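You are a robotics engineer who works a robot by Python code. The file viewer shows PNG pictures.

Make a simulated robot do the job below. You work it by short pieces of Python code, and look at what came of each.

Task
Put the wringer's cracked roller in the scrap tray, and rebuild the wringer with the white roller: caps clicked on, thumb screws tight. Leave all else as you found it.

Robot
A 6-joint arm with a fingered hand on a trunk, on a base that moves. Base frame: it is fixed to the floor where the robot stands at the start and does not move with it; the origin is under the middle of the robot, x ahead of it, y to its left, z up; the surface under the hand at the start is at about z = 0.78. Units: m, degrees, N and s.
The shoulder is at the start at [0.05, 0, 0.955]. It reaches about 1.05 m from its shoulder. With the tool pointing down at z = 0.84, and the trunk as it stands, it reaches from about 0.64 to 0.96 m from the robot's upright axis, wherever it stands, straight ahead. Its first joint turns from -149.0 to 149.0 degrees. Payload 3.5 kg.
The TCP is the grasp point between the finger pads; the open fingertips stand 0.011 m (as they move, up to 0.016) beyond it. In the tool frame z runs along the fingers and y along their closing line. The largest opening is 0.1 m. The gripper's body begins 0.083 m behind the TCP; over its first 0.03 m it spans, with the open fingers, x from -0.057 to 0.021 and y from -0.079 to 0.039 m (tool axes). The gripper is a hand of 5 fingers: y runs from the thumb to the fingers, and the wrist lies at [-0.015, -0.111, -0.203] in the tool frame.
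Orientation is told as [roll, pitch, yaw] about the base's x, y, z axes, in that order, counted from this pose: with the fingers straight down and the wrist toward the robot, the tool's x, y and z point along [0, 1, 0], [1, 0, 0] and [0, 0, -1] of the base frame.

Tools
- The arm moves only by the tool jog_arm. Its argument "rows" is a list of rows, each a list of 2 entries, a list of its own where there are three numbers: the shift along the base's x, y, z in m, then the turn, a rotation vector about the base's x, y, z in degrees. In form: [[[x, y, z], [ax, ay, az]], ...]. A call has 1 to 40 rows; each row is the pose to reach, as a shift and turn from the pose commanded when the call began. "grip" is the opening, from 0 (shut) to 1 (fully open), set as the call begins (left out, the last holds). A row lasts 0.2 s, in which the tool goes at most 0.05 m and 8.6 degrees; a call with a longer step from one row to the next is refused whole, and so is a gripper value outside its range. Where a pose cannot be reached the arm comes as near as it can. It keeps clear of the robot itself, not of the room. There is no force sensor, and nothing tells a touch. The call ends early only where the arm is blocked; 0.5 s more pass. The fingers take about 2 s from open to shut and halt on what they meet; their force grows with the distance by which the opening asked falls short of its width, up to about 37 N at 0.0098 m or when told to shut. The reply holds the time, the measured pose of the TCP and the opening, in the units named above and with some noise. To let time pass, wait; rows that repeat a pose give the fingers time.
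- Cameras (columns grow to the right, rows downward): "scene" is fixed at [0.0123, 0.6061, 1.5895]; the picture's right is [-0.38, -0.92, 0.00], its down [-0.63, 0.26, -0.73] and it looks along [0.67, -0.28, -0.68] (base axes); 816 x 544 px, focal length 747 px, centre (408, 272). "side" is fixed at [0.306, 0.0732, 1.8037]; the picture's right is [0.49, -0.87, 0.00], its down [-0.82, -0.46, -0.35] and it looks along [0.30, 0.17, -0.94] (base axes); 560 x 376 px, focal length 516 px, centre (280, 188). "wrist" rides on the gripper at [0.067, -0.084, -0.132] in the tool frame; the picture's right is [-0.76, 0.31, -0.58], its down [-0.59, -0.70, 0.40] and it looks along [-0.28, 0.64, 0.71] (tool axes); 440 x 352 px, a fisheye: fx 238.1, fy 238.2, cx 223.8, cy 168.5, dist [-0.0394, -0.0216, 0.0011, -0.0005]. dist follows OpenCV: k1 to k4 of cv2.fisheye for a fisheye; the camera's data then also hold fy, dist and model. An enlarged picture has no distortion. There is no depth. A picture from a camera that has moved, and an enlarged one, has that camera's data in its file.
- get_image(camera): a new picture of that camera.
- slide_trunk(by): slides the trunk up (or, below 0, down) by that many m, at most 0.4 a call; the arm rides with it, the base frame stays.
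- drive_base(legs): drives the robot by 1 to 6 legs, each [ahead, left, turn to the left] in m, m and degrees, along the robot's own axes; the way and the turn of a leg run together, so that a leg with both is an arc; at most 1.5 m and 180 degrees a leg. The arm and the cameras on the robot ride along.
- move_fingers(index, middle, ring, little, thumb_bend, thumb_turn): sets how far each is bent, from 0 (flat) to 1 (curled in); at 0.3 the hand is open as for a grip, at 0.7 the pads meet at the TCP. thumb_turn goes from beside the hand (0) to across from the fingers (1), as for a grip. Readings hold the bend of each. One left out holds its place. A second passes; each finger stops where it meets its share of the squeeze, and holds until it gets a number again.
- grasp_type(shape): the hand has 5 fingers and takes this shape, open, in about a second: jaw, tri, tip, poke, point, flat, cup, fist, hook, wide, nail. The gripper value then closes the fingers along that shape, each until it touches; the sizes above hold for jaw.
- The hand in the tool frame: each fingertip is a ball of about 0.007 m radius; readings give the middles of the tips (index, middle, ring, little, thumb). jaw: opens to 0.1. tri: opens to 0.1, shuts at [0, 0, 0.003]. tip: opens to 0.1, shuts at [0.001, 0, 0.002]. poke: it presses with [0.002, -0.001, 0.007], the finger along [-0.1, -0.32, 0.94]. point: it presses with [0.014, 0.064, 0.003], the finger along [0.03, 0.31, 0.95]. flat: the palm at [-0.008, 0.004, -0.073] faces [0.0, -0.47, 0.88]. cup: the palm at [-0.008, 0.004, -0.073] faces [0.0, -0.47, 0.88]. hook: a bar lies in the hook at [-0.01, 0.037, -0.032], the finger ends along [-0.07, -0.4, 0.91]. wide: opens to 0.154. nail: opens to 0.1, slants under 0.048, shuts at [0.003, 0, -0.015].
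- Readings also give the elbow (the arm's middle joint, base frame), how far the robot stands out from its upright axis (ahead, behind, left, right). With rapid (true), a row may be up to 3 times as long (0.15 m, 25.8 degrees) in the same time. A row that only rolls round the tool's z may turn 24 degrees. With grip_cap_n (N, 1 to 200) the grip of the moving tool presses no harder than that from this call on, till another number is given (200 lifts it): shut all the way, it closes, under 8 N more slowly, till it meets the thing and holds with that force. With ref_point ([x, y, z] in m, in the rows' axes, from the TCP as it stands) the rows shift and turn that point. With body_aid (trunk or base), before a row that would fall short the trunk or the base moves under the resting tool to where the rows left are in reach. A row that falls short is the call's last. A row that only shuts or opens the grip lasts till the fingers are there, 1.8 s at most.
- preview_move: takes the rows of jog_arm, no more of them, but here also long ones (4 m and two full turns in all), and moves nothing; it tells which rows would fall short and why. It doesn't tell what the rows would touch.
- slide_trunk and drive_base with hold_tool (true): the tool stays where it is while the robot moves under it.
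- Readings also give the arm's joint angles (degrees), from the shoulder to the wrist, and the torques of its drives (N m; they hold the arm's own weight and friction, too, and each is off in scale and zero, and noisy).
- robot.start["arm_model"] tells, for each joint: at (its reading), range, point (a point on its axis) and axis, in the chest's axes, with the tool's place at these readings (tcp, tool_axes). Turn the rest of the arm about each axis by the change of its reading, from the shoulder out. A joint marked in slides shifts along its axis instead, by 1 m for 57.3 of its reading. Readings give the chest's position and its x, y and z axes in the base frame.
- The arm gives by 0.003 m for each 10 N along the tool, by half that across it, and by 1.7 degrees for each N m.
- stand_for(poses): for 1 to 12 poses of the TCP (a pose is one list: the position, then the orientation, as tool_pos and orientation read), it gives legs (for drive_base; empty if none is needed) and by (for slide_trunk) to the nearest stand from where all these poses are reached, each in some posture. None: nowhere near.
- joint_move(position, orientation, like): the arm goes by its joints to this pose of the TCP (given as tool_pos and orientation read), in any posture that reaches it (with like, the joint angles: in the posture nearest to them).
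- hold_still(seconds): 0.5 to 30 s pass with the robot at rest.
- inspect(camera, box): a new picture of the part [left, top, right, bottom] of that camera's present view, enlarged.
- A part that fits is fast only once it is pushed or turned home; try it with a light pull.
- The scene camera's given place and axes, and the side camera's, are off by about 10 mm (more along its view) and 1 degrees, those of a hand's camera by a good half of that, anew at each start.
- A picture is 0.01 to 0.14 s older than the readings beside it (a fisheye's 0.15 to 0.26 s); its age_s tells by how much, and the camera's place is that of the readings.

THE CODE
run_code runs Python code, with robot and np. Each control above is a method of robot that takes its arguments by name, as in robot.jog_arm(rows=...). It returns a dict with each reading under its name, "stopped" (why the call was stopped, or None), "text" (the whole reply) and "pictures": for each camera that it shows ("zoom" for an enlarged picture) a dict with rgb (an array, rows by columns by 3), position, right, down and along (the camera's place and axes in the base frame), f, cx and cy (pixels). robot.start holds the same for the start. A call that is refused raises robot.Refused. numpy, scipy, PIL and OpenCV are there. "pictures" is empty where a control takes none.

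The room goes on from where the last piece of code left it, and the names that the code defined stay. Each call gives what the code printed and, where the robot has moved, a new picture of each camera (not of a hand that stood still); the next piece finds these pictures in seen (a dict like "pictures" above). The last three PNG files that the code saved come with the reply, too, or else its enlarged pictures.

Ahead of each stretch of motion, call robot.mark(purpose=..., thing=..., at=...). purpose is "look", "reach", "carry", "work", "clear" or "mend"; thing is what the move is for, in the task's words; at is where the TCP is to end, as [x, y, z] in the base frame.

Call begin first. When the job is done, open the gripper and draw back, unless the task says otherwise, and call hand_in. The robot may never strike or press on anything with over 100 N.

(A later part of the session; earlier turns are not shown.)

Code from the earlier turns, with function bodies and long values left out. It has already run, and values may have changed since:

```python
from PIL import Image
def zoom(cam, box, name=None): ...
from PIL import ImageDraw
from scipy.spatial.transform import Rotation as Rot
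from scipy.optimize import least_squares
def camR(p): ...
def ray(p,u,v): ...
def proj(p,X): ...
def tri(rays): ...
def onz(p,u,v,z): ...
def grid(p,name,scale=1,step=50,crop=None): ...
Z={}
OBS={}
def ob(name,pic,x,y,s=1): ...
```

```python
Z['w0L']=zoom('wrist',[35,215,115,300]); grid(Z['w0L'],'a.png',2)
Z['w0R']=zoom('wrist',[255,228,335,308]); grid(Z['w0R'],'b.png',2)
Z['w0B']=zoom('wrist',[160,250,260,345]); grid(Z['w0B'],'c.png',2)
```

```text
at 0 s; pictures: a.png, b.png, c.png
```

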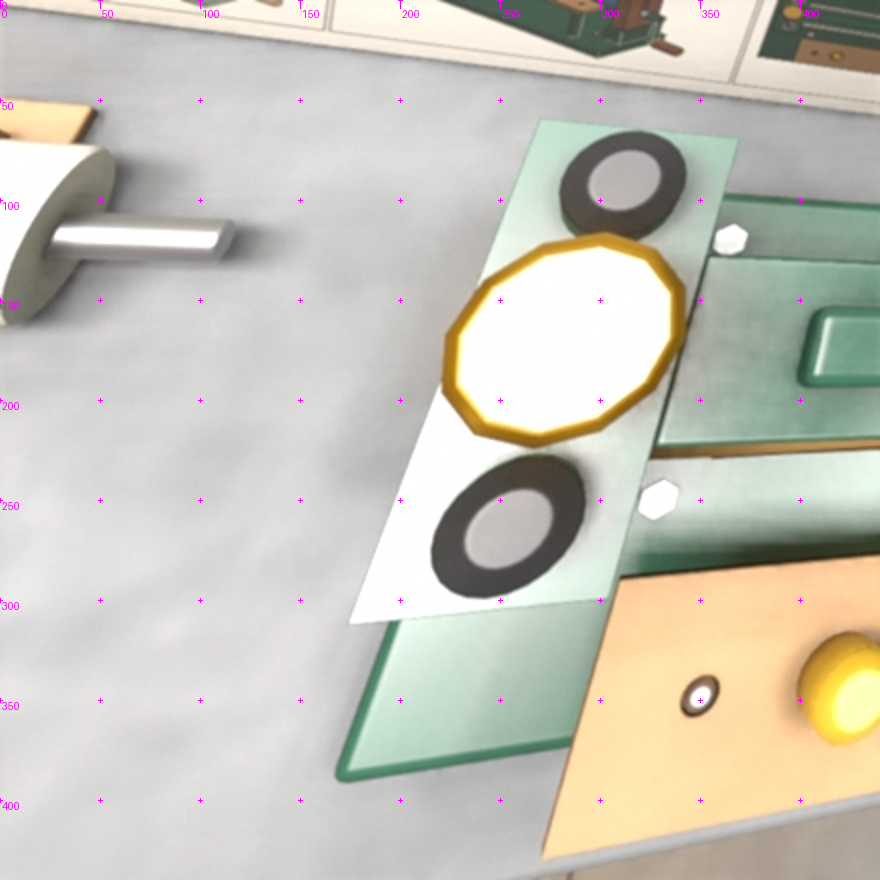

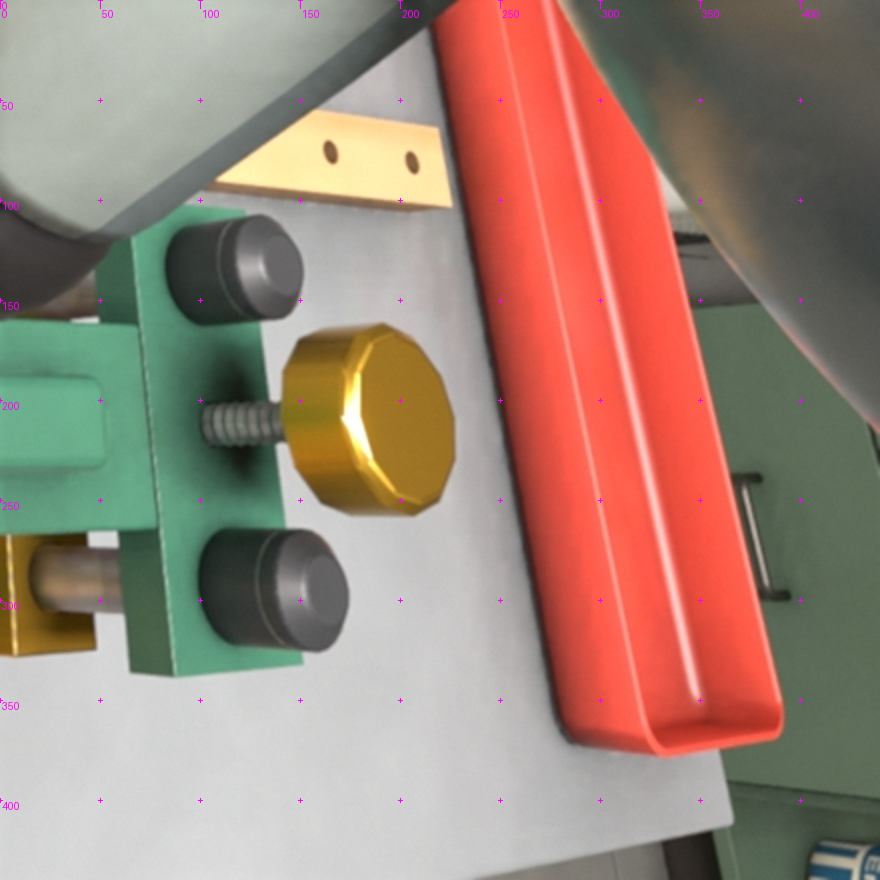

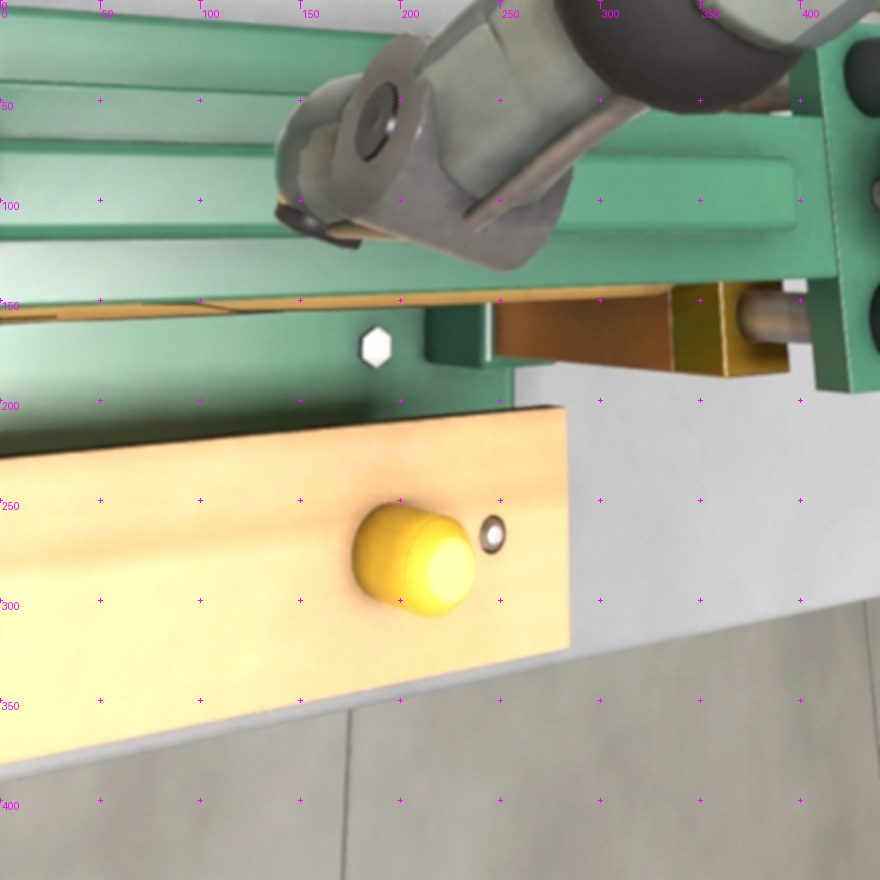

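```python
# wrist obs
ob('knobL','w0L',565,340,2); ob('capLF','w0L',624,180,2); ob('capLN','w0L',508,529,2)
ob('barL_of','w0L',541,119,2); ob('barL_if','w0L',739,139,2); ob('barL_on','w0L',349,624,2); ob('barL_in','w0L',609,598,2)
ob('boltLN','w0L',658,499,2); ob('pinL','w0L',701,696,2); ob('shL_n','w0L',541,858,2); ob('shL_f','w0L',620,577,2)
ob('knobR','w0R',407,423,2); ob('capRF','w0R',283,264,2); ob('capRN','w0R',327,590,2)
ob('barR_in','w0R',174,676,2); ob('barR_on','w0R',304,664,2); ob('barR_in_b','w0R',130,672,2); ob('neckR_n','w0R',157,527,2)
ob('blkR_in','w0R',16,656,2); ob('blkR_on','w0R',96,649,2)
ob('pinR','w0B',494,535,2); ob('shR_f','w0B',566,407,2); ob('shR_n','w0B',570,647,2); ob('boltRN','w0B',377,346,2); ob('blkR_in_b','w0B',674,371,2)
ob('pinL','scB',473,397,1.5); ob('pinR','scB',811,118,1.5); ob('shL_n','scB',491,483,1.5); ob('shL_f','scB',360,399,1.5); ob('shR_f','scB',784,57,1.5); ob('shR_n','scB',910,125,1.5)
ob('boltLN','scL2',799,733,1.5); ob('blkL_on','scL2',706,200,1.5); ob('blkL_in','scL2',810,123,1.5); ob('blkL_on_b','scL2',691,315,1.5); ob('blkL_of_b','scL2',254,36,1.5)
ob('blkL_of','scL',262,596,1.5); ob('chkL_on_b','scL2',637,740,1.5); ob('chkL_of_b','scL2',229,459,1.5); ob('chkL_in_b','scL2',738,657,1.5)
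ob('axU','scL2',437,203,1.5); ob('axD','scL2',425,437,1.5)
ob('pinR','siR2',375,366,2); ob('shR_f','siR2',500,253,2); ob('shR_n','siR2',498,509,2); ob('blkR_in_b','siR2',612,163,2); ob('blkR_on_b','siR2',730,173,2); ob('chkR_on_b','siR2',601,310,2)
# board + sheet
ob('brd_RN','scW',1075,402,1.5); ob('brd_RN','siW',829,607,2); ob('brd_LN','siW',187,549,2)
ob('sheetL','scW',404,299,1.5); ob('sheetL','siW',578,119,2)
ob('ch1','scW',1003,389,1.5); ob('ch1','siW',775,556,2); ob('ch2','scW',891,299,1.5); ob('ch2','siW',795,427,2)
ob('ch3','scW',415,695,1.5); ob('ch3','siW',266,379,2); ob('ch4','scW',354,632,1.5); ob('ch4','siW',282,307,2)
ob('wrL','scW',106,704,1.5); ob('wrL','siW',104,216,2); ob('wrR','siW',990,293,2); ob('wrR','scW',915,74,1.5); ob('wrR','w0L',226,241,2)
P0=dict(x0=.70,y0=.12,psi=24.1,L=.152,A=.042,B=.018,zb=.995,tb=.012,c=.028,zc=1.019,zk=1.042,nk=.018,bA=.038,bB=.012,zk1=.942,zk0=.922,zch=.83,zt=.78,zchk=.795)
MODEL={}
for s,sg in (('L','1'),('R','-1')):
    MODEL['knob'+s]=f'0,{sg}*L,zk'; MODEL['hole'+s]=f'0,{sg}*L,zb'
    MODEL[f'cap{s}F']=f'c,{sg}*L,zc'; MODEL[f'cap{s}N']=f'-c,{sg}*L,zc'
    MODEL[f'neck{s}_n']=f'-nk,{sg}*(L-B),zb'
    for io,si in (('i','-'),('o','+')):
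        for nf,sn in (('n','-'),('f','')):
            MODEL[f'bar{s}_{io}{nf}']=f'{sn}A,{sg}*(L{si}B),zb'; MODEL[f'bar{s}_{io}{nf}_b']=f'{sn}A,{sg}*(L{si}B),zb-tb'
            MODEL[f'blk{s}_{io}{nf}']=f'{sn}bA,{sg}*(L{si}bB),zk1'; MODEL[f'blk{s}_{io}{nf}_b']=f'{sn}bA,{sg}*(L{si}bB),zk0'
            MODEL[f'chk{s}_{io}{nf}_b']=f'{sn}bA,{sg}*(L{si}bB),zch'
def addp(**k): P0.update(k)
addp(pa=-.09,pb=.1,zp=.9,sa0=-.06,sa1=-.12,sb=.125,zs=.9,ba=-.04,bb=.12,zbo=.8,axb=.17,zaU=.92,zaD=.87)
MODEL.update(pinL='pa,pb,zp',pinR='pa,-pb,zp',shL_f='sa0,sb,zs',shL_n='sa1,sb,zs',shR_f='sa0,-sb,zs',shR_n='sa1,-sb,zs',boltLN='ba,bb,zbo',boltRN='ba,-bb,zbo',axU='0,axb,zaU',axD='0,axb,zaD')
addp(zbrd=.785,zwr=.81)
for n,(a,b,z) in dict(brd_RN=(-.1,.28,'zbrd'),brd_LN=(-.1,.5,'zbrd'),sheetL=(.1,.4,'zt'),ch1=(-.1,.3,'zchk'),ch2=(-.05,.3,'zchk'),ch3=(-.05,.5,'zchk'),ch4=(-.03,.5,'zchk'),wrL=(0,.57,'zwr'),wrR=(0,.23,'zwr')).items():
    P0[n+'_a']=a;P0[n+'_b']=b;MODEL[n]=f'{n}_a,{n}_b,{z}'
def camname(k): return 'scene' if k.startswith('sc') else 'side' if k.startswith('si') else 'wrist'
CAL={c:np.zeros(6) for c in ('scene','side','wrist')}
def corr(p,cam,cal=None):
    e=(cal or CAL)[cam]; R=camR(p); q=dict(p)
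    R2=Rot.from_rotvec(e[3:]).as_matrix()@R
    q['position']=np.array(p['position'])+R.T@e[:3]; q['right'],q['down'],q['along']=R2
    return q
def W2B(v,P=None):
    P=P or PW; v=np.asarray(v,float); c,s=np.cos(np.radians(P['psi'])),np.sin(np.radians(P['psi']))
    return np.stack([P['x0']+c*v[...,0]-s*v[...,1],P['y0']+s*v[...,0]+c*v[...,1],v[...,2]],-1)
def B2W(v,P=None):
    P=P or PW; v=np.asarray(v,float); c,s=np.cos(np.radians(P['psi'])),np.sin(np.radians(P['psi']))
    dx=v[...,0]-P['x0'];dy=v[...,1]-P['y0']
    return np.stack([c*dx+s*dy,-s*dx+c*dy,v[...,2]],-1)
FIX={} # name -> known base point (fingertips)
PRIOR={'zt':(.78,.004)}
def BA(verbose=True):
    global PW,CAL,COV
    names=list(P0); cams=list(CAL)
    code={n:compile(m,'m','eval') for n,m in MODEL.items()}
    wp=sorted({k[:2] if not k[2].isdigit() else k[:3] for l in OBS.values() for k,_,_ in l if camname(k)=='wrist'})
    def unpack(x):
        P=dict(zip(names,x[:len(names)])); n=len(names)
        cal={c:x[n+6*i:n+6*i+6] for i,c in enumerate(cams)}; n+=18
        return P,cal,{w:x[n+6*i:n+6*i+6] for i,w in enumerate(wp)}
    def res(x,rep=False):
        P,cal,wn=unpack(x); r=[]; pc={}
        for n,l in OBS.items():
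            if n in FIX: X=FIX[n]
            elif n in code: X=W2B(eval(code[n],{},P),P)
            else: continue
            for k,u,v in l:
                if k not in pc:
                    c=camname(k)
                    if c=='wrist': pc[k]=corr(Z[k],c,{c:cal[c]+wn[k[:2] if not k[2].isdigit() else k[:3]]})
                    else: pc[k]=corr(Z[k],c,cal)
                e=proj(pc[k],X)[0]-[u,v]
                sg=1.0 if n not in FIX else 3.0
                r+=list(e/sg)
                if rep and np.hypot(*e)>2: print('  resid',n,k,e)
        for c in cams:
            s=0.6 if c=='wrist' else 1
            r+=list(cal[c]/(s*np.array([.006,.006,.012,.011,.011,.011])))
        for w in wp: r+=list(wn[w]/np.array([.0005]*3+[.002]*3))
        for n,(m,s) in PRIOR.items(): r.append((P[n]-m)/s)
        r+=[(P[n]-P0[n])/(1 if n!='psi' else 50) for n in names]
        return np.array(r)
    x0=np.r_[[P0[n] for n in names],np.concatenate([CAL[c] for c in cams]),np.zeros(6*len(wp))]
    s=least_squares(res,x0,loss='soft_l1',f_scale=1.5,x_scale='jac')
    PW,CAL,wn=unpack(s.x); P0.update(PW)
    sd=np.sqrt(np.diag(np.linalg.inv(s.jac.T@s.jac)))
    if verbose:
        r=res(s.x,True); print('rms',np.sqrt(np.mean(r**2)))
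        print(', '.join(f'{n}={PW[n]:.4f}±{sd[i]*1000:.1f}' for i,n in enumerate(names)))
        for c in cams: print(c,CAL[c][:3]*1000,np.degrees(CAL[c][3:]))
BA()
```

```text
resid knobL w0L [ 2.227  -1.6297]
  resid barL_on_b scL [-2.4307 -0.0554]
  resid knobR w0R [-0.7696 -2.7394]
  resid axU scL2 [2.6397 0.1152]
  resid axD scL2 [-3.076  -0.1191]
rms 0.5934980450241111
x0=0.6979±4.1, y0=0.1154±3.6, psi=23.4324±297.9, L=0.1497±1.2, A=0.0418±0.3, B=0.0179±0.2, zb=0.9987±3.3, tb=0.0115±0.2, c=0.0279±0.2, zc=1.0221±3.3, zk=1.0455±3.3, nk=0.0175±0.2, bA=0.0416±0.3, bB=0.0117±0.1, zk1=0.9477±3.4, zk0=0.9257±3.4, zch=0.8365±3.7, zt=0.7797±3.7, zchk=0.7953±3.9, pa=-0.0779±0.7, pb=0.0998±0.8, zp=0.8951±3.5, sa0=-0.0511±0.5, sa1=-0.1045±0.9, sb=0.1248±1.0, zs=0.8933±3.5, ba=-0.0399±0.5, bb=0.1150±1.0, zbo=0.8001±3.9, axb=0.1672±1.5, zaU=0.9234±3.5, zaD=0.8755±3.6, zbrd=0.7818±4.1, zwr=0.8095±3.9, brd_RN_a=-0.0856±1.0, brd_RN_b=0.2909±2.4, brd_LN_a=-0.0866±1.2, brd_LN_b=0.5303±4.3, sheetL_a=0.1030±1.2, sheetL_b=0.4184±3.4, ch1_a=-0.0718±0.8, ch1_b=0.3109±2.5, ch2_a=-0.0212±0.7, ch2_b=0.3113±2.5, ch3_a=-0.0223±0.7, ch3_b=0.5105±4.0, ch4_a=0.0069±0.7, ch4_b=0.5106±4.0, wrL_a=0.0311±0.7, wrL_b=0.5787±4.6, wrR_a=0.0334±0.5, wrR_b=0.2445±2.0
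scene [-2.7994  3.2762  1.6453] [-0.1625 -0.6656  0.7521]
side [ 4.5502 -2.3503  4.3907] [ 0.1451 -0.0199 -0.1975]
wrist [ 0.5338  0.5987 -7.8118] [0.3715 0.2145 0.2876]
at 0 s; pictures: none, as the robot has not moved
```

```python
def C(k): return corr(Z[k],camname(k))
def wz(k,x,y,z,s=1): return B2W(onz(C(k),x/s,y/s,z))
def wtri(*l):
    X,e=tri([ray(C(k),x/s,y/s) for k,x,y,s in l]); return B2W(X),np.round(np.array(e)*1000,1)
Z['sc0']=robot.start['pictures']['scene'];Z['si0']=robot.start['pictures']['side'];Z['w0_']=robot.start['pictures']['wrist']
Z['siK']=zoom('side',[467,130,560,193]); grid(Z['siK'],'a.png',2)
print('bench front', wz('siW',0,675,.78,2), wz('siW',1120,745,.78,2), wz('si0',560,281,.78), wz('w0R',734,823,.78,2))
print('bench back', wz('si0',95,45,.78), wz('si0',560,88,.78), wz('sc0',47,411,.78))
print('sheet top', wtri(('sc0',165,204,1),('si0',148,-3,1)), wtri(('sc0',414,83,1),('si0',379,17,1),('w0_',214,104,1)))
print('tray', wz('w0R',565,740,.78,2), wz('w0R',435,30,.78,2), wz('scR',340,45,.78,1.5),wz('scR',840,268,.78,1.5))
for z in (.81,.82,.83): print('tray rim',z,wz('w0R',655,752,z,2),wz('w0R',782,735,z,2),wz('sc0',584,81,z))
for z in (.80,.81): print('rack',z,wz('w0R',331,152,z,2),wz('w0R',412,162,z,2),wz('w0R',438,128,z,2),wz('w0R',452,206,z,2),wz('scR',865,350,z,1.5),wz('scR',603,540,z,1.5))
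print(B2W([0,0,0]), B2W(robot.start['tool_pos']))
```

```text
bench front [-0.1401  0.5881  0.78  ] [-0.1258  0.1791  0.78  ] [-0.1378 -0.4181  0.78  ] [-0.1372 -0.6677  0.78  ]
bench back [0.3154 0.6185 0.78  ] [ 0.3053 -0.4565  0.78  ] [0.3066 0.6194 0.78  ]
sheet top (array([0.2509, 0.4165, 1.0408]), array([0., 0.])) (array([ 0.2479, -0.0017,  1.0412]), array([2.2, 0.6, 2.6]))
tray [-0.1014 -0.5642  0.78  ] [ 0.1699 -0.5645  0.78  ] [ 0.2772 -0.5635  0.78  ] [ 0.1401 -0.562   0.78  ]
tray rim 0.81 [-0.1035 -0.5754  0.81  ] [-0.1048 -0.6659  0.81  ] [ 0.2871 -0.5736  0.81  ]
tray rim 0.82 [-0.1015 -0.5598  0.82  ] [-0.1027 -0.6483  0.82  ] [ 0.2778 -0.5569  0.82  ]
tray rim 0.83 [-0.0994 -0.5441  0.83  ] [-0.1006 -0.6307  0.83  ] [ 0.2685 -0.5401  0.83  ]
rack 0.8 [ 0.1043 -0.4519  0.8   ] [ 0.1045 -0.5031  0.8   ] [ 0.12  -0.525  0.8  ] [ 0.0886 -0.525   0.8   ] [ 0.1041 -0.5045  0.8   ] [ 0.1038 -0.4     0.8   ]
rack 0.81 [ 0.1019 -0.4392  0.81  ] [ 0.1021 -0.4893  0.81  ] [ 0.1173 -0.5107  0.81  ] [ 0.0866 -0.5107  0.81  ] [ 0.0973 -0.4889  0.81  ] [ 0.0969 -0.3857  0.81  ]
[-0.6862  0.1717  0.    ] [0.0467 0.047  1.133 ]
at 0 s; pictures: a.png
```

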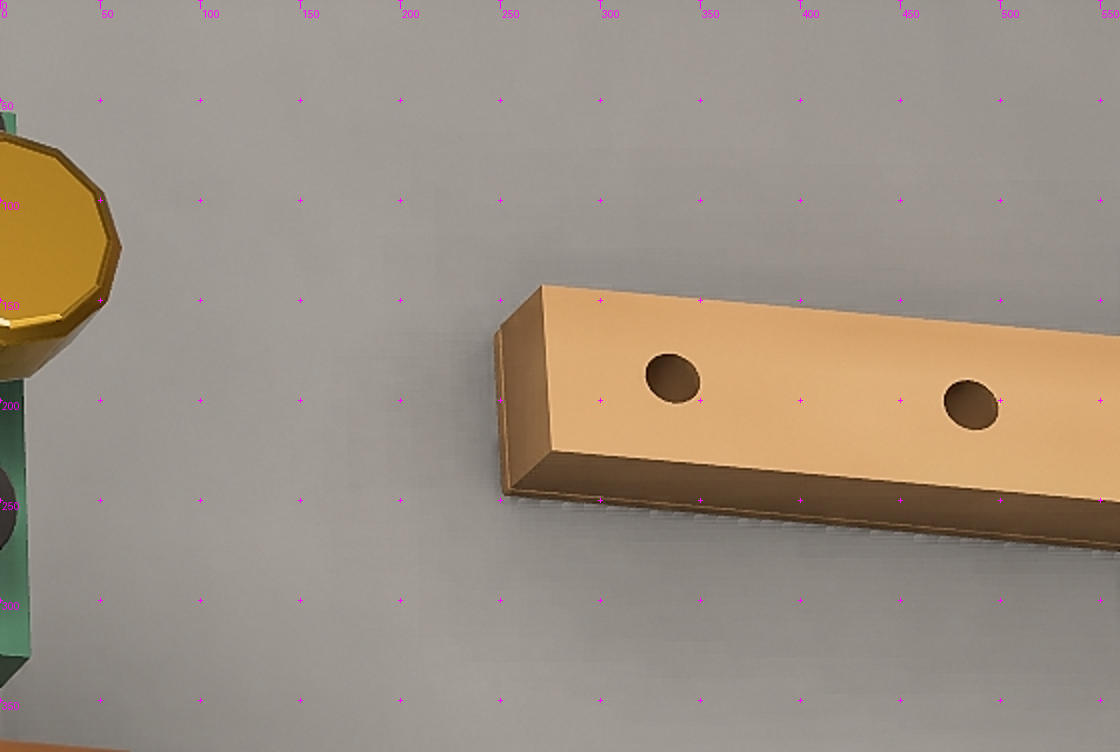

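```python
for z in (.80,.805,.81): print(z,wz('siK',673,378,z,2),wz('siK',971,405,z,2),wz('siK',543,285,z,2),wz('siK',552,450,z,2))
print(wz('siK',504,495,.78,2), wz('siK',495,332,.78,2))
print(wtri(('siK',971,405,2),('scR',603,540,1.5)), wtri(('w0R',412,162,2),('scR',865,350,1.5)))
R0=np.array([[0,1,0],[1,0,0],[0,0,-1]],float).T
def Rof(o): return Rot.from_euler('xyz',o,degrees=True).as_matrix()@R0
def ori(R): return Rot.from_matrix(R@R0.T).as_euler('xyz',degrees=True)
print(robot.stand_for(poses=[[*W2B([0,.15,1.035]),0,0,23.4],[*W2B([0,-.15,1.035]),0,0,23.4],[*W2B([.1,-.35,.85]),0,0,0],[*W2B([.1,-.4,.85]),0,0,0]])['text'])
print(robot.stand_for(poses=[[*W2B([0.03,.41,.81]),0,0,23.4],[*W2B([0,0,.92]),0,0,23.4]])['text'])
print(robot.stand_for(poses=[[*W2B([0.09,-.61,.82]),0,0,-66.6],[*W2B([0,0,.92]),0,0,23.4]])['text'])
```

```text
0.8 [ 0.1041 -0.3513  0.8   ] [ 0.104  -0.4032  0.8   ] [ 0.1199 -0.3296  0.8   ] [ 0.0881 -0.3294  0.8   ]
0.805 [ 0.1017 -0.349   0.805 ] [ 0.1016 -0.4006  0.805 ] [ 0.1174 -0.3273  0.805 ] [ 0.0858 -0.3272  0.805 ]
0.81 [ 0.0993 -0.3467  0.81  ] [ 0.0992 -0.398   0.81  ] [ 0.115  -0.3251  0.81  ] [ 0.0835 -0.325   0.81  ]
[ 0.0877 -0.3292  0.78  ] [ 0.1195 -0.3293  0.78  ]
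(array([ 0.1059, -0.4049,  0.7965]), array([0.2, 0.2])) (array([ 0.1047, -0.5053,  0.799 ]), array([0.5, 0.5]))
legs: [[0.15, -0.075, 0.0]]
by: 0.0
legs: []
by: 0.0
legs: [[0.3, -0.3, 0.0]]
by: -0.1
at 0 s; pictures: scene, wrist, side
```

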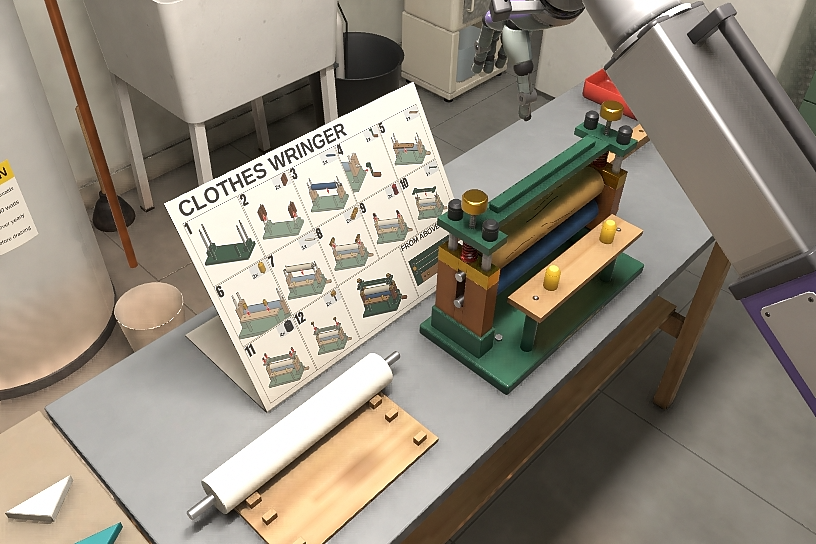

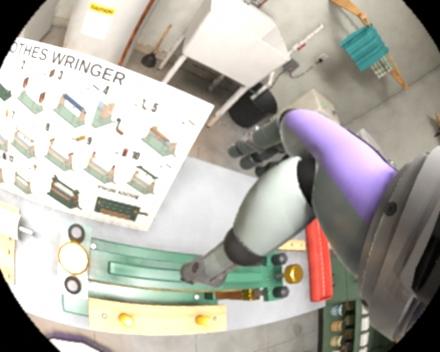

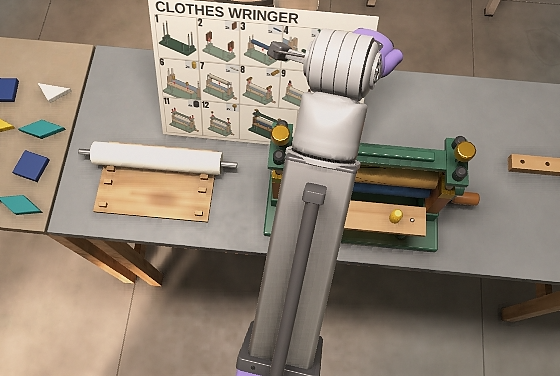

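```python
AM=robot.start['arm_model']; Q0=np.array(AM['at']); RNG=np.array(AM['range']); PT=np.array(AM['point']); AX=np.array(AM['axis'])
def fk(q):
    R=np.eye(3); t=np.zeros(3); pts=[]
    for i in range(7):
        d=q[i]-Q0[i]
        pts.append(R@PT[i]+t)
        if i==2: continue
        ax=AX[i]/np.linalg.norm(AX[i])
        if AM['slides'][i]: t=t+R@ax*d/57.3
        else:
            Ri=Rot.from_rotvec(ax*np.radians(d)).as_matrix(); t=t+R@(PT[i]-Ri@PT[i]); R=R@Ri
    return R@np.array(AM['tcp'])+t, R@np.array(AM['tool_axes']).T, pts
def ik(p,R,chest,head=0,q0=None):
    Rc=Rot.from_euler('z',head,degrees=True).as_matrix(); pl=Rc.T@(np.array(p)-chest); Rl=Rc.T@R
    idx=[0,1,3,4,5,6]; q=np.array(Q0 if q0 is None else q0,float)
    def f(x):
        q[idx]=x; a,b,_=fk(q); return np.r_[(a-pl)*5,Rot.from_matrix(b@Rl.T).as_rotvec()]
    s=least_squares(f,q[idx].copy()); q[idx]=s.x
    return q.copy()
def okq(q): return all((q>=RNG[:,0]-1e-6)&(q<=RNG[:,1]+1e-6))
def RW(yaw,pitch=0,roll=0):
    # tool orientation: yaw relative to the wringer frame; pitch>0 puts the wrist further back/lower
    return Rot.from_euler('z',PW['psi']+yaw,degrees=True).as_matrix()@Rot.from_euler('yx',[-pitch,roll],degrees=True).as_matrix()@R0
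for st in [(-.66,-.08),(-.68,-.08)]:
  for zt in (.955,1.1,1.2):
    ch=W2B([*st,zt]); print('stand',st,zt)
    for nm,pw in (('screwL',[0,.15,1.04]),('screwR',[0,-.15,1.04])):
        out=[]
        for sg in (-1,1):
            q=None;last=None
            for y in range(0,181,5):
                q=ik(W2B(pw),RW(sg*y),ch,0,q)
                if okq(q): last=sg*y
                elif last is not None: break
            out.append(last)
        print('  ',nm,out,ik(W2B(pw),RW(0),ch))
    for nm,pw,y in (('white',[.032,.41,.81],0),('mid',[0,0,.92],0),('blkR',[0,-.15,.935],0),('tray',[.08,-.605,.82],-90),('rack',[.104,-.403,.84],-20),('bench',[-.08,-.35,.79],-20),('bench2',[-.08,.23,.79],0)):
        q=ik(W2B(pw),RW(y),ch); print('  ',nm,okq(q),np.round(q))
```

```text
stand (-0.66, -0.08) 0.955
   screwL [-65, 115] [-48.4809 117.2621   0.       8.384  -14.8807 -83.2504  22.2531]
   screwR [-90, 85] [-16.172  119.4525   0.       5.952    4.3514 -82.7572  -6.3877]
   white True [-66.  94.   0.  14. -26. -68.  47.]
   mid True [-33. 108.   0.   3.  -6. -72.  10.]
   blkR True [-16. 110.   0.   3.   5. -73.  -7.]
   tray True [  7.  95.   0.  18. -32. -77.  62.]
   rack True [  1.  97.   0.  11.   3. -61.  -5.]
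   bench True [  4.  94.   0.   0.   6. -58.  -9.]
   bench2 True [-60.  94.   0.   3. -23. -65.  41.]
stand (-0.66, -0.08) 1.1
   screwL [-80, 130] [-48.4795 104.3023   0.       5.4069 -15.6717 -70.7437  25.7483]
   screwR [-105, 100] [-16.1593 105.6185   0.       2.7365   4.634  -68.9662  -7.5158]
   white True [-66.  83.   0.  15. -29. -58.  53.]
   mid True [-33.  92.   0.   2.  -7. -56.  12.]
   blkR True [-16.  94.   0.   2.   5. -58.  -9.]
   tray True [  7.  84.   0.  18. -34. -68.  69.]
   rack True [  1.  85.   0.  11.   4. -48.  -6.]
   bench True [  4.  77.   0.   1.   7. -41. -12.]
   bench2 True [-60.  78.   0.   3. -28. -51.  49.]
stand (-0.66, -0.08) 1.2
   screwL [-95, 140] [-48.4784  94.3051   0.       4.4697 -16.9265 -61.1452  28.8154]
   screwR [-120, 115] [-16.1504  94.7343   0.       1.7138   5.1015 -58.1218  -8.5566]
   white True [-66.  76.   0.  16. -32. -51.  58.]
   mid True [-33.  81.   0.   2.  -8. -45.  14.]
   blkR True [-16.  83.   0.   2.   6. -46. -10.]
   tray True [  7.  77.   0.  19. -36. -62.  73.]
   rack True [  1.  77.   0.  12.   4. -40.  -7.]
   bench True [  5.  67.   0.   3.   9. -30. -15.]
   bench2 True [-60.  69.   0.   5. -32. -42.  56.]
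stand (-0.68, -0.08) 0.955
   screwL [-70, 115] [-47.637  116.5177   0.       9.3125 -14.4307 -82.3398  21.7089]
   screwR [-90, 85] [-16.446  118.5206   0.       6.9462   4.1956 -81.8101  -6.2167]
   white True [-65.  94.   0.  15. -26. -67.  46.]
   mid True [-33. 107.   0.   4.  -6. -71.   9.]
   blkR True [-16. 109.   0.   5.   4. -72.  -7.]
   tray True [  6.  95.   0.  19. -33. -77.  63.]
   rack True [  0.  97.   0.  12.   3. -60.  -4.]
   bench True [  3.  94.   0.   1.   5. -58.  -8.]
   bench2 True [-59.  94.   0.   4. -23. -64.  40.]
stand (-0.68, -0.08) 1.1
   screwL [-85, 130] [-47.6353 103.8655   0.       6.4171 -15.227  -70.1046  25.0341]
   screwR [-110, 100] [-16.4338 105.0564   0.       3.8328   4.4758 -68.385   -7.2804]
   white True [-65.  83.   0.  15. -28. -57.  52.]
   mid True [-33.  92.   0.   3.  -7. -56.  11.]
   blkR True [-16.  94.   0.   3.   5. -57.  -8.]
   tray True [  6.  84.   0.  19. -34. -68.  69.]
   rack True [  0.  85.   0.  12.   3. -48.  -5.]
   bench True [  3.  78.   0.   2.   6. -41. -10.]
   bench2 True [-59.  79.   0.   4. -27. -51.  47.]
stand (-0.68, -0.08) 1.2
   screwL [-95, 140] [-47.6341  94.1671   0.       5.5085 -16.4383 -60.7713  27.9381]
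   screwR [-120, 115] [-16.4254  94.5547   0.       2.8471   4.9185 -57.919   -8.2533]
   white True [-65.  76.   0.  17. -31. -51.  56.]
   mid True [-33.  82.   0.   3.  -8. -45.  13.]
   blkR True [-16.  83.   0.   3.   6. -47. -10.]
   tray False [  6.  78.   0.  20. -36. -63.  74.]
   rack True [  0.  77.   0.  13.   4. -40.  -6.]
   bench True [  3.  67.   0.   3.   8. -31. -12.]
   bench2 True [-59.  69.   0.   6. -31. -42.  54.]
at 0 s; pictures: none, as the robot has not moved
```

```python
st=W2B([-.675,-.08,0]); print(st)
robot.mark(purpose='reach',thing='right thumb screw',at=[float(x) for x in W2B([0,-.15,1.04])])
r=robot.drive_base(legs=[[float(st[0]),float(st[1]),0]])
print(r['text'])
r=robot.grasp_type(shape='tri'); print(r['text'])
```

```text
[ 0.1104 -0.2264  0.    ]
clock: 2.1
tool_pos: [0.8328, -0.0458, 1.1343]
orientation: [-0.1, 0.1, -0.1]
finger_gap: 0.0996
shape: jaw
bend: [0.3, 0.3, 0.3, 0.3, 0.3, 0.98]
fingertips: [[0.0067, 0.0546, 0.0003], [-0.0112, 0.057, 0.0047], [-0.0285, 0.0568, -0.0002], [-0.0428, 0.0534, -0.0212], [-0.0005, -0.058, 0.0033]]
joint angles: [-16.0, 123.3, 0.0, 12.4, -9.6, -87.4, 13.3]
joint torques: [-0.04, 17.98, 0.37, 13.92, -0.23, 0.92, 0.14]
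elbow: [0.6402, -0.0853, 1.2832]
trunk travel left (down, up): [-0.45, 0.26]
robot x, y, heading: [0.1101, -0.219, -0.1]
stands out: [0.793, 0.346, 0.317, 0.317]
chest position: [0.111, -0.22, 0.9557]
chest axes: [[1.0, -0.0018, -0.0008], [0.0018, 1.0, -0.001], [0.0008, 0.001, 1.0]]
clock: 3.0
tool_pos: [0.8325, -0.0454, 1.1344]
orientation: [-0.1, 0.1, -0.1]
finger_gap: 0.0996
shape: tri
bend: [0.31, 0.3, 0.91, 0.91, 0.29, 0.98]
fingertips: [[0.008, 0.0546, -0.0002], [-0.0089, 0.0572, 0.0042], [-0.0241, -0.0151, -0.0362], [-0.0348, -0.013, -0.0415], [-0.0005, -0.058, 0.0033]]
joint angles: [-16.0, 123.3, 0.0, 12.4, -9.6, -87.4, 13.3]
joint torques: [-0.37, 18.47, -0.15, 13.79, -0.27, 0.84, 0.11]
elbow: [0.6398, -0.0827, 1.2818]
trunk travel left (down, up): [-0.45, 0.26]
robot x, y, heading: [0.11, -0.2187, -0.1]
stands out: [0.793, 0.346, 0.317, 0.317]
chest position: [0.1108, -0.2196, 0.9557]
chest axes: [[1.0, -0.0017, -0.0008], [0.0017, 1.0, -0.0011], [0.0008, 0.0011, 1.0]]
at 3 s; pictures: scene, wrist, side
```

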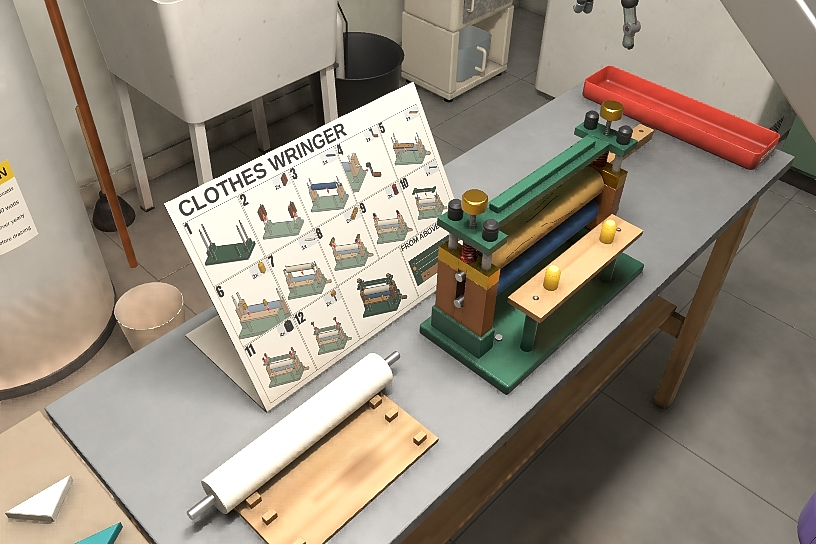

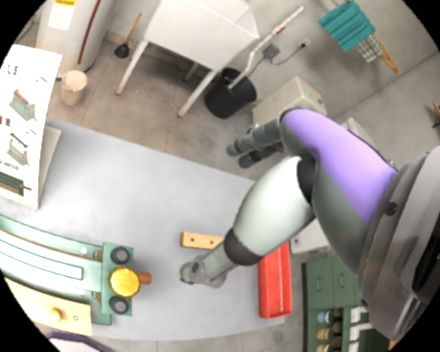

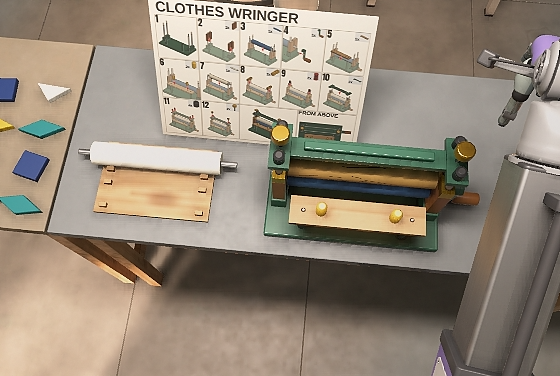

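```python
S1=r
Z['w1R']=zoom('wrist',[85,235,170,325]); grid(Z['w1R'],'a.png',2)
Z['siL1']=zoom('side',[250,118,400,245]); grid(Z['siL1'],'b.png',2)
Z['w1K']=zoom('wrist',[170,215,300,330]); grid(Z['w1K'],'c.png',2)
```

```text
at 3 s; pictures: a.png, b.png, c.png
```

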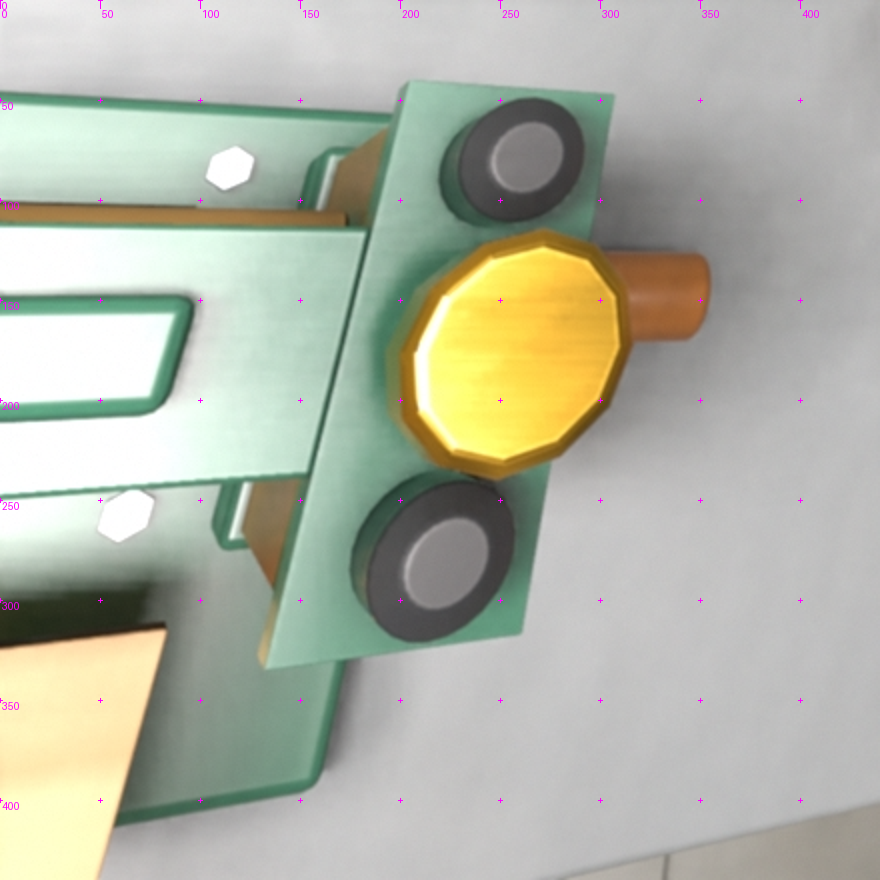

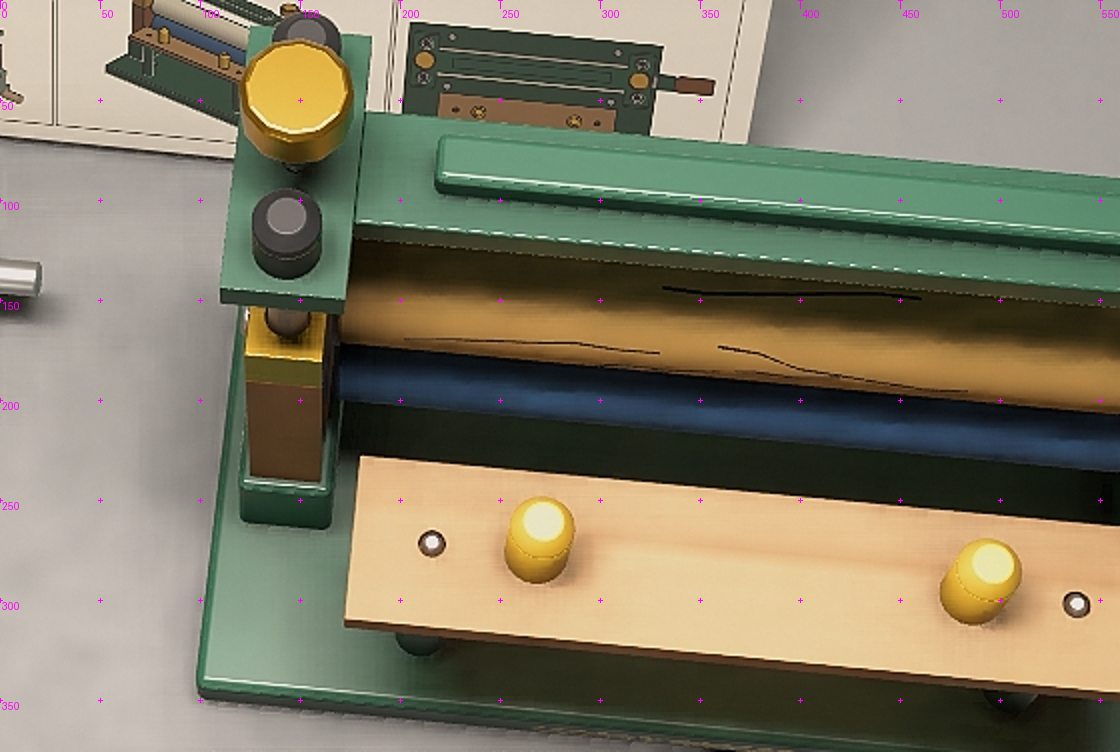

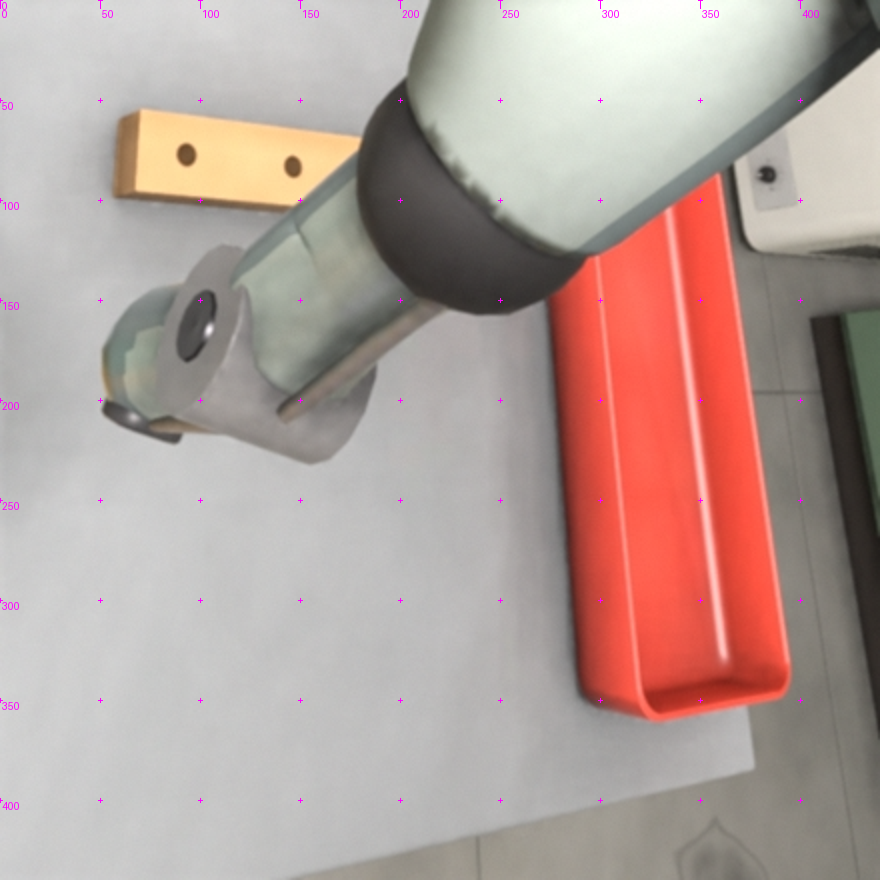

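```python
def tips(r):
    R=Rof(r['orientation']); return np.array(r['tool_pos'])+np.array(r['fingertips'])@R.T
def overlay(p,cam,pts,name,scale=1.5,rad=None,step=50,lines=None):
    grid(p,name,scale,step); im=Image.open(name); d=ImageDraw.Draw(im); q=corr(p,cam)
    if pts is not None and len(pts):
      for X,(u,v) in zip(np.atleast_2d(pts),proj(q,pts)*scale):
        d.line([(u-5,v),(u+5,v)],fill=(0,255,0)); d.line([(u,v-5),(u,v+5)],fill=(0,255,0))
        if rad:
            rr=rad*q['f']/((X-q['position'])@q['along'])*scale; d.ellipse([u-rr,v-rr,u+rr,v+rr],outline=(0,255,0))
    for L in (lines or []):
        uv=proj(q,L)*scale; d.line([tuple(x) for x in uv],fill=(0,255,255))
    im.save(name)
Z['scF1']=zoom('scene',[550,0,686,91]); overlay(Z['scF1'],'scene',tips(S1),'a.png',1.5,.007)
Z['siF1']=zoom('side',[460,70,553,133]); overlay(Z['siF1'],'side',tips(S1),'b.png',2,.007)
Z['w1F']=zoom('wrist',[160,120,330,300]); overlay(Z['w1F'],'wrist',tips(S1),'c.png',2,.007)
```

```text
at 3 s; pictures: a.png, b.png, c.png
```

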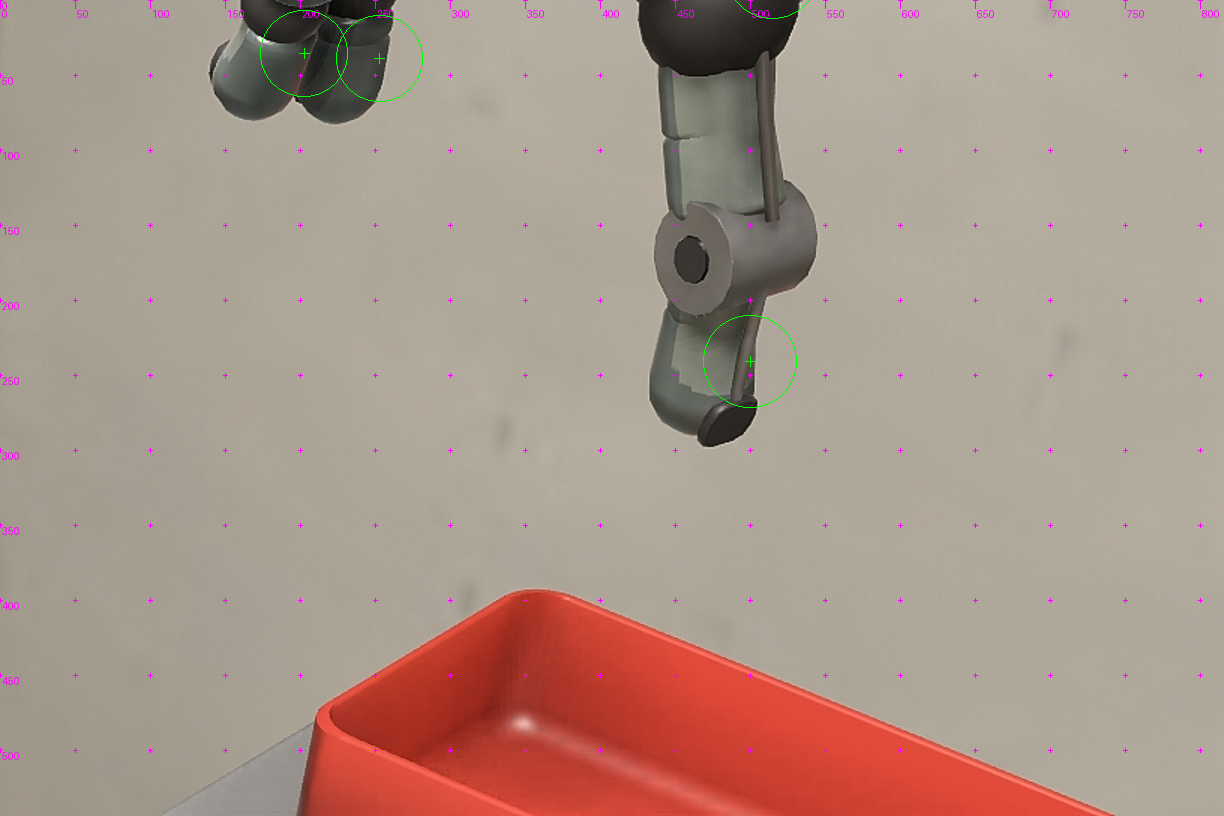

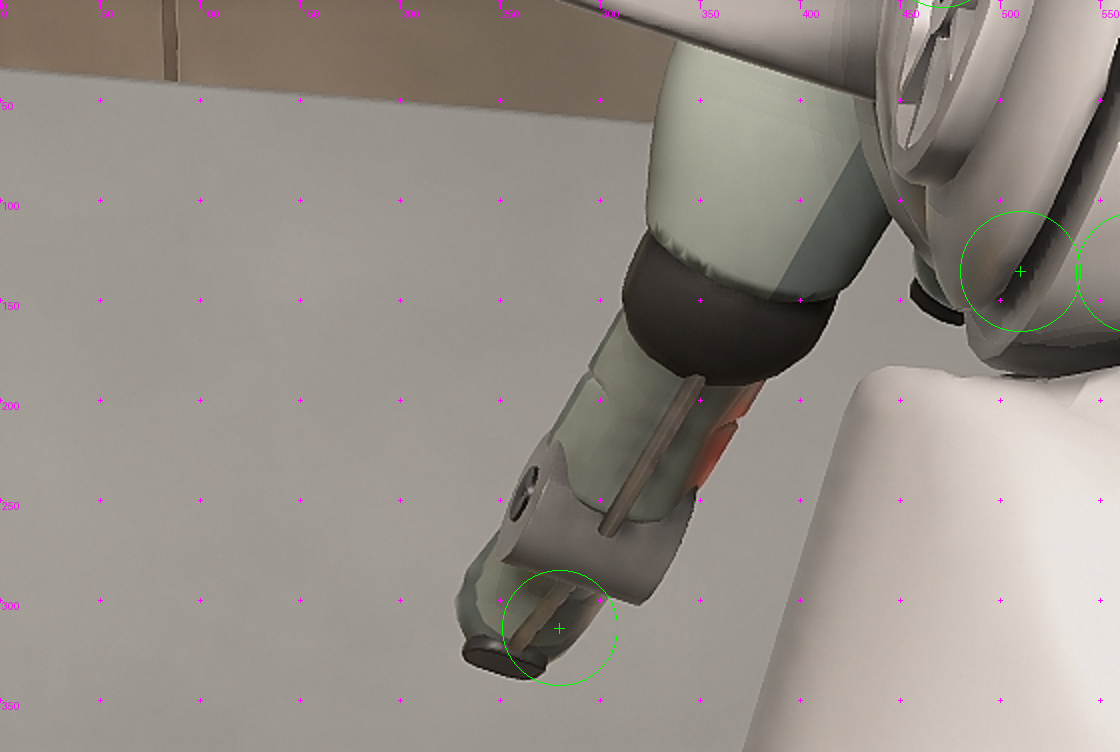

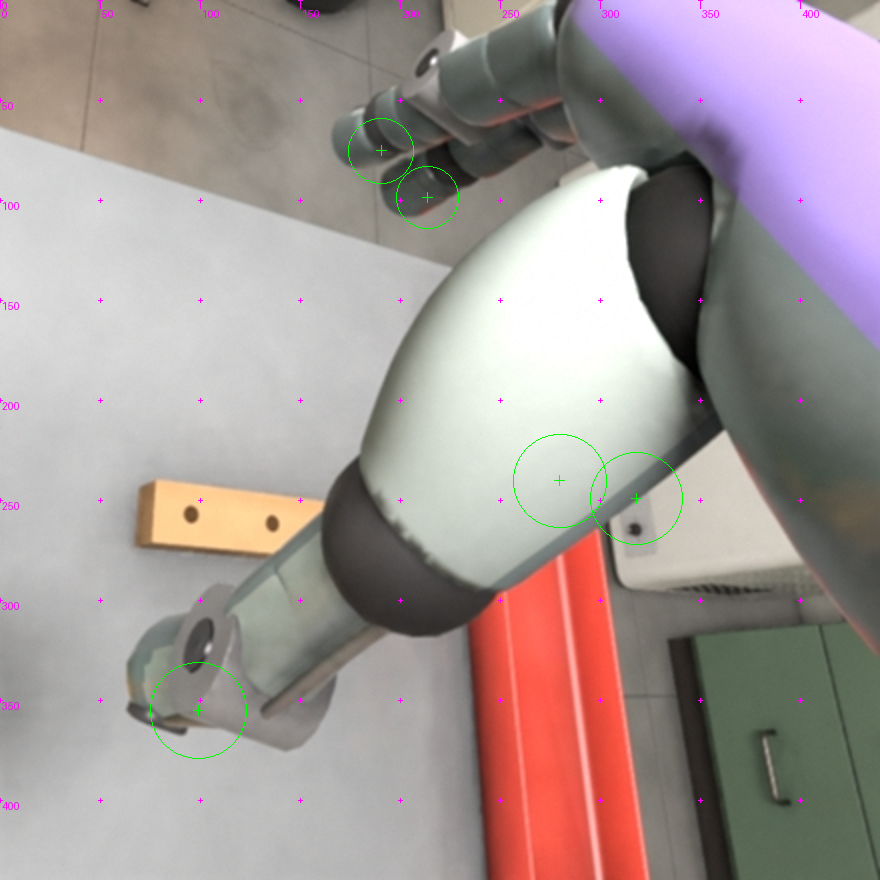

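```python
T=tips(S1); FIX.update(i1=T[0],m1=T[1],t1=T[4])
ob('i1','scF1',255,77,1.5); ob('m1','scF1',341,80,1.5); ob('t1','scF1',695,390,1.5); ob('t1','siF1',514,610,2)
ob('i1','w1F',363,138,2); ob('m1','w1F',411,186,2); ob('t1','w1F',173,672,2)
ob('knobR','w1R',518,354,2); ob('capRF','w1R',527,157,2); ob('capRN','w1R',446,563,2)
ob('barR_if','w1R',409,81,2); ob('barR_of','w1R',615,94,2); ob('barR_on','w1R',521,633,2); ob('barR_in','w1R',266,668,2); ob('neckR_n','w1R',309,475,2); ob('shR_f','w1R',166,628,2); ob('boltRN','w1R',125,516,2)
ob('barL_in','siL1',345,298,2); ob('blkL_on','siL1',246,356,2); ob('blkL_in','siL1',323,361,2); ob('blkL_on_b','siL1',246,381,2); ob('chkL_on_b','siL1',250,474,2); ob('chkL_in_b','siL1',321,480,2)
ob('shL_f','siL1',361,456,2); ob('shL_n','siL1',345,619,2); ob('pinL','siL1',432,542,2); ob('neckL_n','siL1',354,222,2)
addp(ra=.104,rb1=-.351,rb2=-.403,rb3=-.454,rb4=-.505,zr=.80)
MODEL.update(rk1='ra,rb1,zr',rk2='ra,rb2,zr',rk3='ra,rb3,zr',rk4='ra,rb4,zr')
ob('rk1','siK',673,378,2); ob('rk2','siK',971,405,2); ob('rk1','w1K',186,154,2); ob('rk2','w1K',293,166,2); ob('rk3','w0R',331,152,2); ob('rk4','w0R',412,162,2); ob('rk4','scR',865,350,1.5)
PRIOR['L']=(.15,.001)
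BA()
```

```text
resid knobL w0L [ 2.4108 -1.4041]
  resid barL_on_b scL [-2.6552 -0.0042]
  resid knobR w0R [-0.6422 -2.5726]
  resid knobR w1R [ 2.5717 -2.0231]
  resid axU scL2 [2.6691 0.1161]
  resid axD scL2 [-3.1206 -0.1201]
  resid i1 scF1 [2.8873 0.5812]
  resid i1 w1F [-2.6502  0.9496]
  resid m1 scF1 [-4.3748  1.5717]
  resid m1 w1F [-3.6075 -0.1285]
  resid t1 scF1 [ 3.3642 -3.0528]
  resid t1 siF1 [ 1.6029 -3.3529]
rms 0.6243486644691383
x0=0.6938±0.9, y0=0.1111±0.7, psi=23.2904±146.2, L=0.1502±0.4, A=0.0419±0.1, B=0.0179±0.1, zb=1.0032±0.8, tb=0.0115±0.2, c=0.0280±0.1, zc=1.0266±0.8, zk=1.0502±0.8, nk=0.0176±0.2, bA=0.0418±0.1, bB=0.0117±0.1, zk1=0.9520±0.9, zk0=0.9298±1.0, zch=0.8403±1.2, zt=0.7833±2.0, zchk=0.7993±1.6, pa=-0.0782±0.3, pb=0.1001±0.4, zp=0.8992±1.1, sa0=-0.0513±0.3, sa1=-0.1049±0.4, sb=0.1252±0.4, zs=0.8975±1.1, ba=-0.0402±0.3, bb=0.1154±0.5, zbo=0.8039±1.4, axb=0.1677±0.9, zaU=0.9276±1.2, zaD=0.8794±1.3, zbrd=0.7858±1.9, zwr=0.8132±1.5, brd_RN_a=-0.0862±0.7, brd_RN_b=0.2920±1.0, brd_LN_a=-0.0873±1.0, brd_LN_b=0.5323±1.8, sheetL_a=0.1033±1.0, sheetL_b=0.4200±1.3, ch1_a=-0.0723±0.6, ch1_b=0.3121±1.0, ch2_a=-0.0216±0.6, ch2_b=0.3125±1.0, ch3_a=-0.0227±0.6, ch3_b=0.5125±1.5, ch4_a=0.0066±0.6, ch4_b=0.5125±1.5, wrL_a=0.0311±0.6, wrL_b=0.5808±1.8, wrR_a=0.0333±0.5, wrR_b=0.2453±0.8, ra=0.1042±0.9, rb1=-0.3522±1.4, rb2=-0.4042±1.5, rb3=-0.4536±2.9, rb4=-0.5058±2.8, zr=0.8036±2.1
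scene [-0.0549  0.9126 -6.2988] [-0.1166 -0.7717  0.6729]
side [ 5.6232  0.2685 -4.7754] [ 0.2079 -0.0183 -0.3277]
wrist [  4.8637   2.9942 -13.1246] [0.4908 0.1179 0.2543]
at 3 s; pictures: none, as the robot has not moved
```

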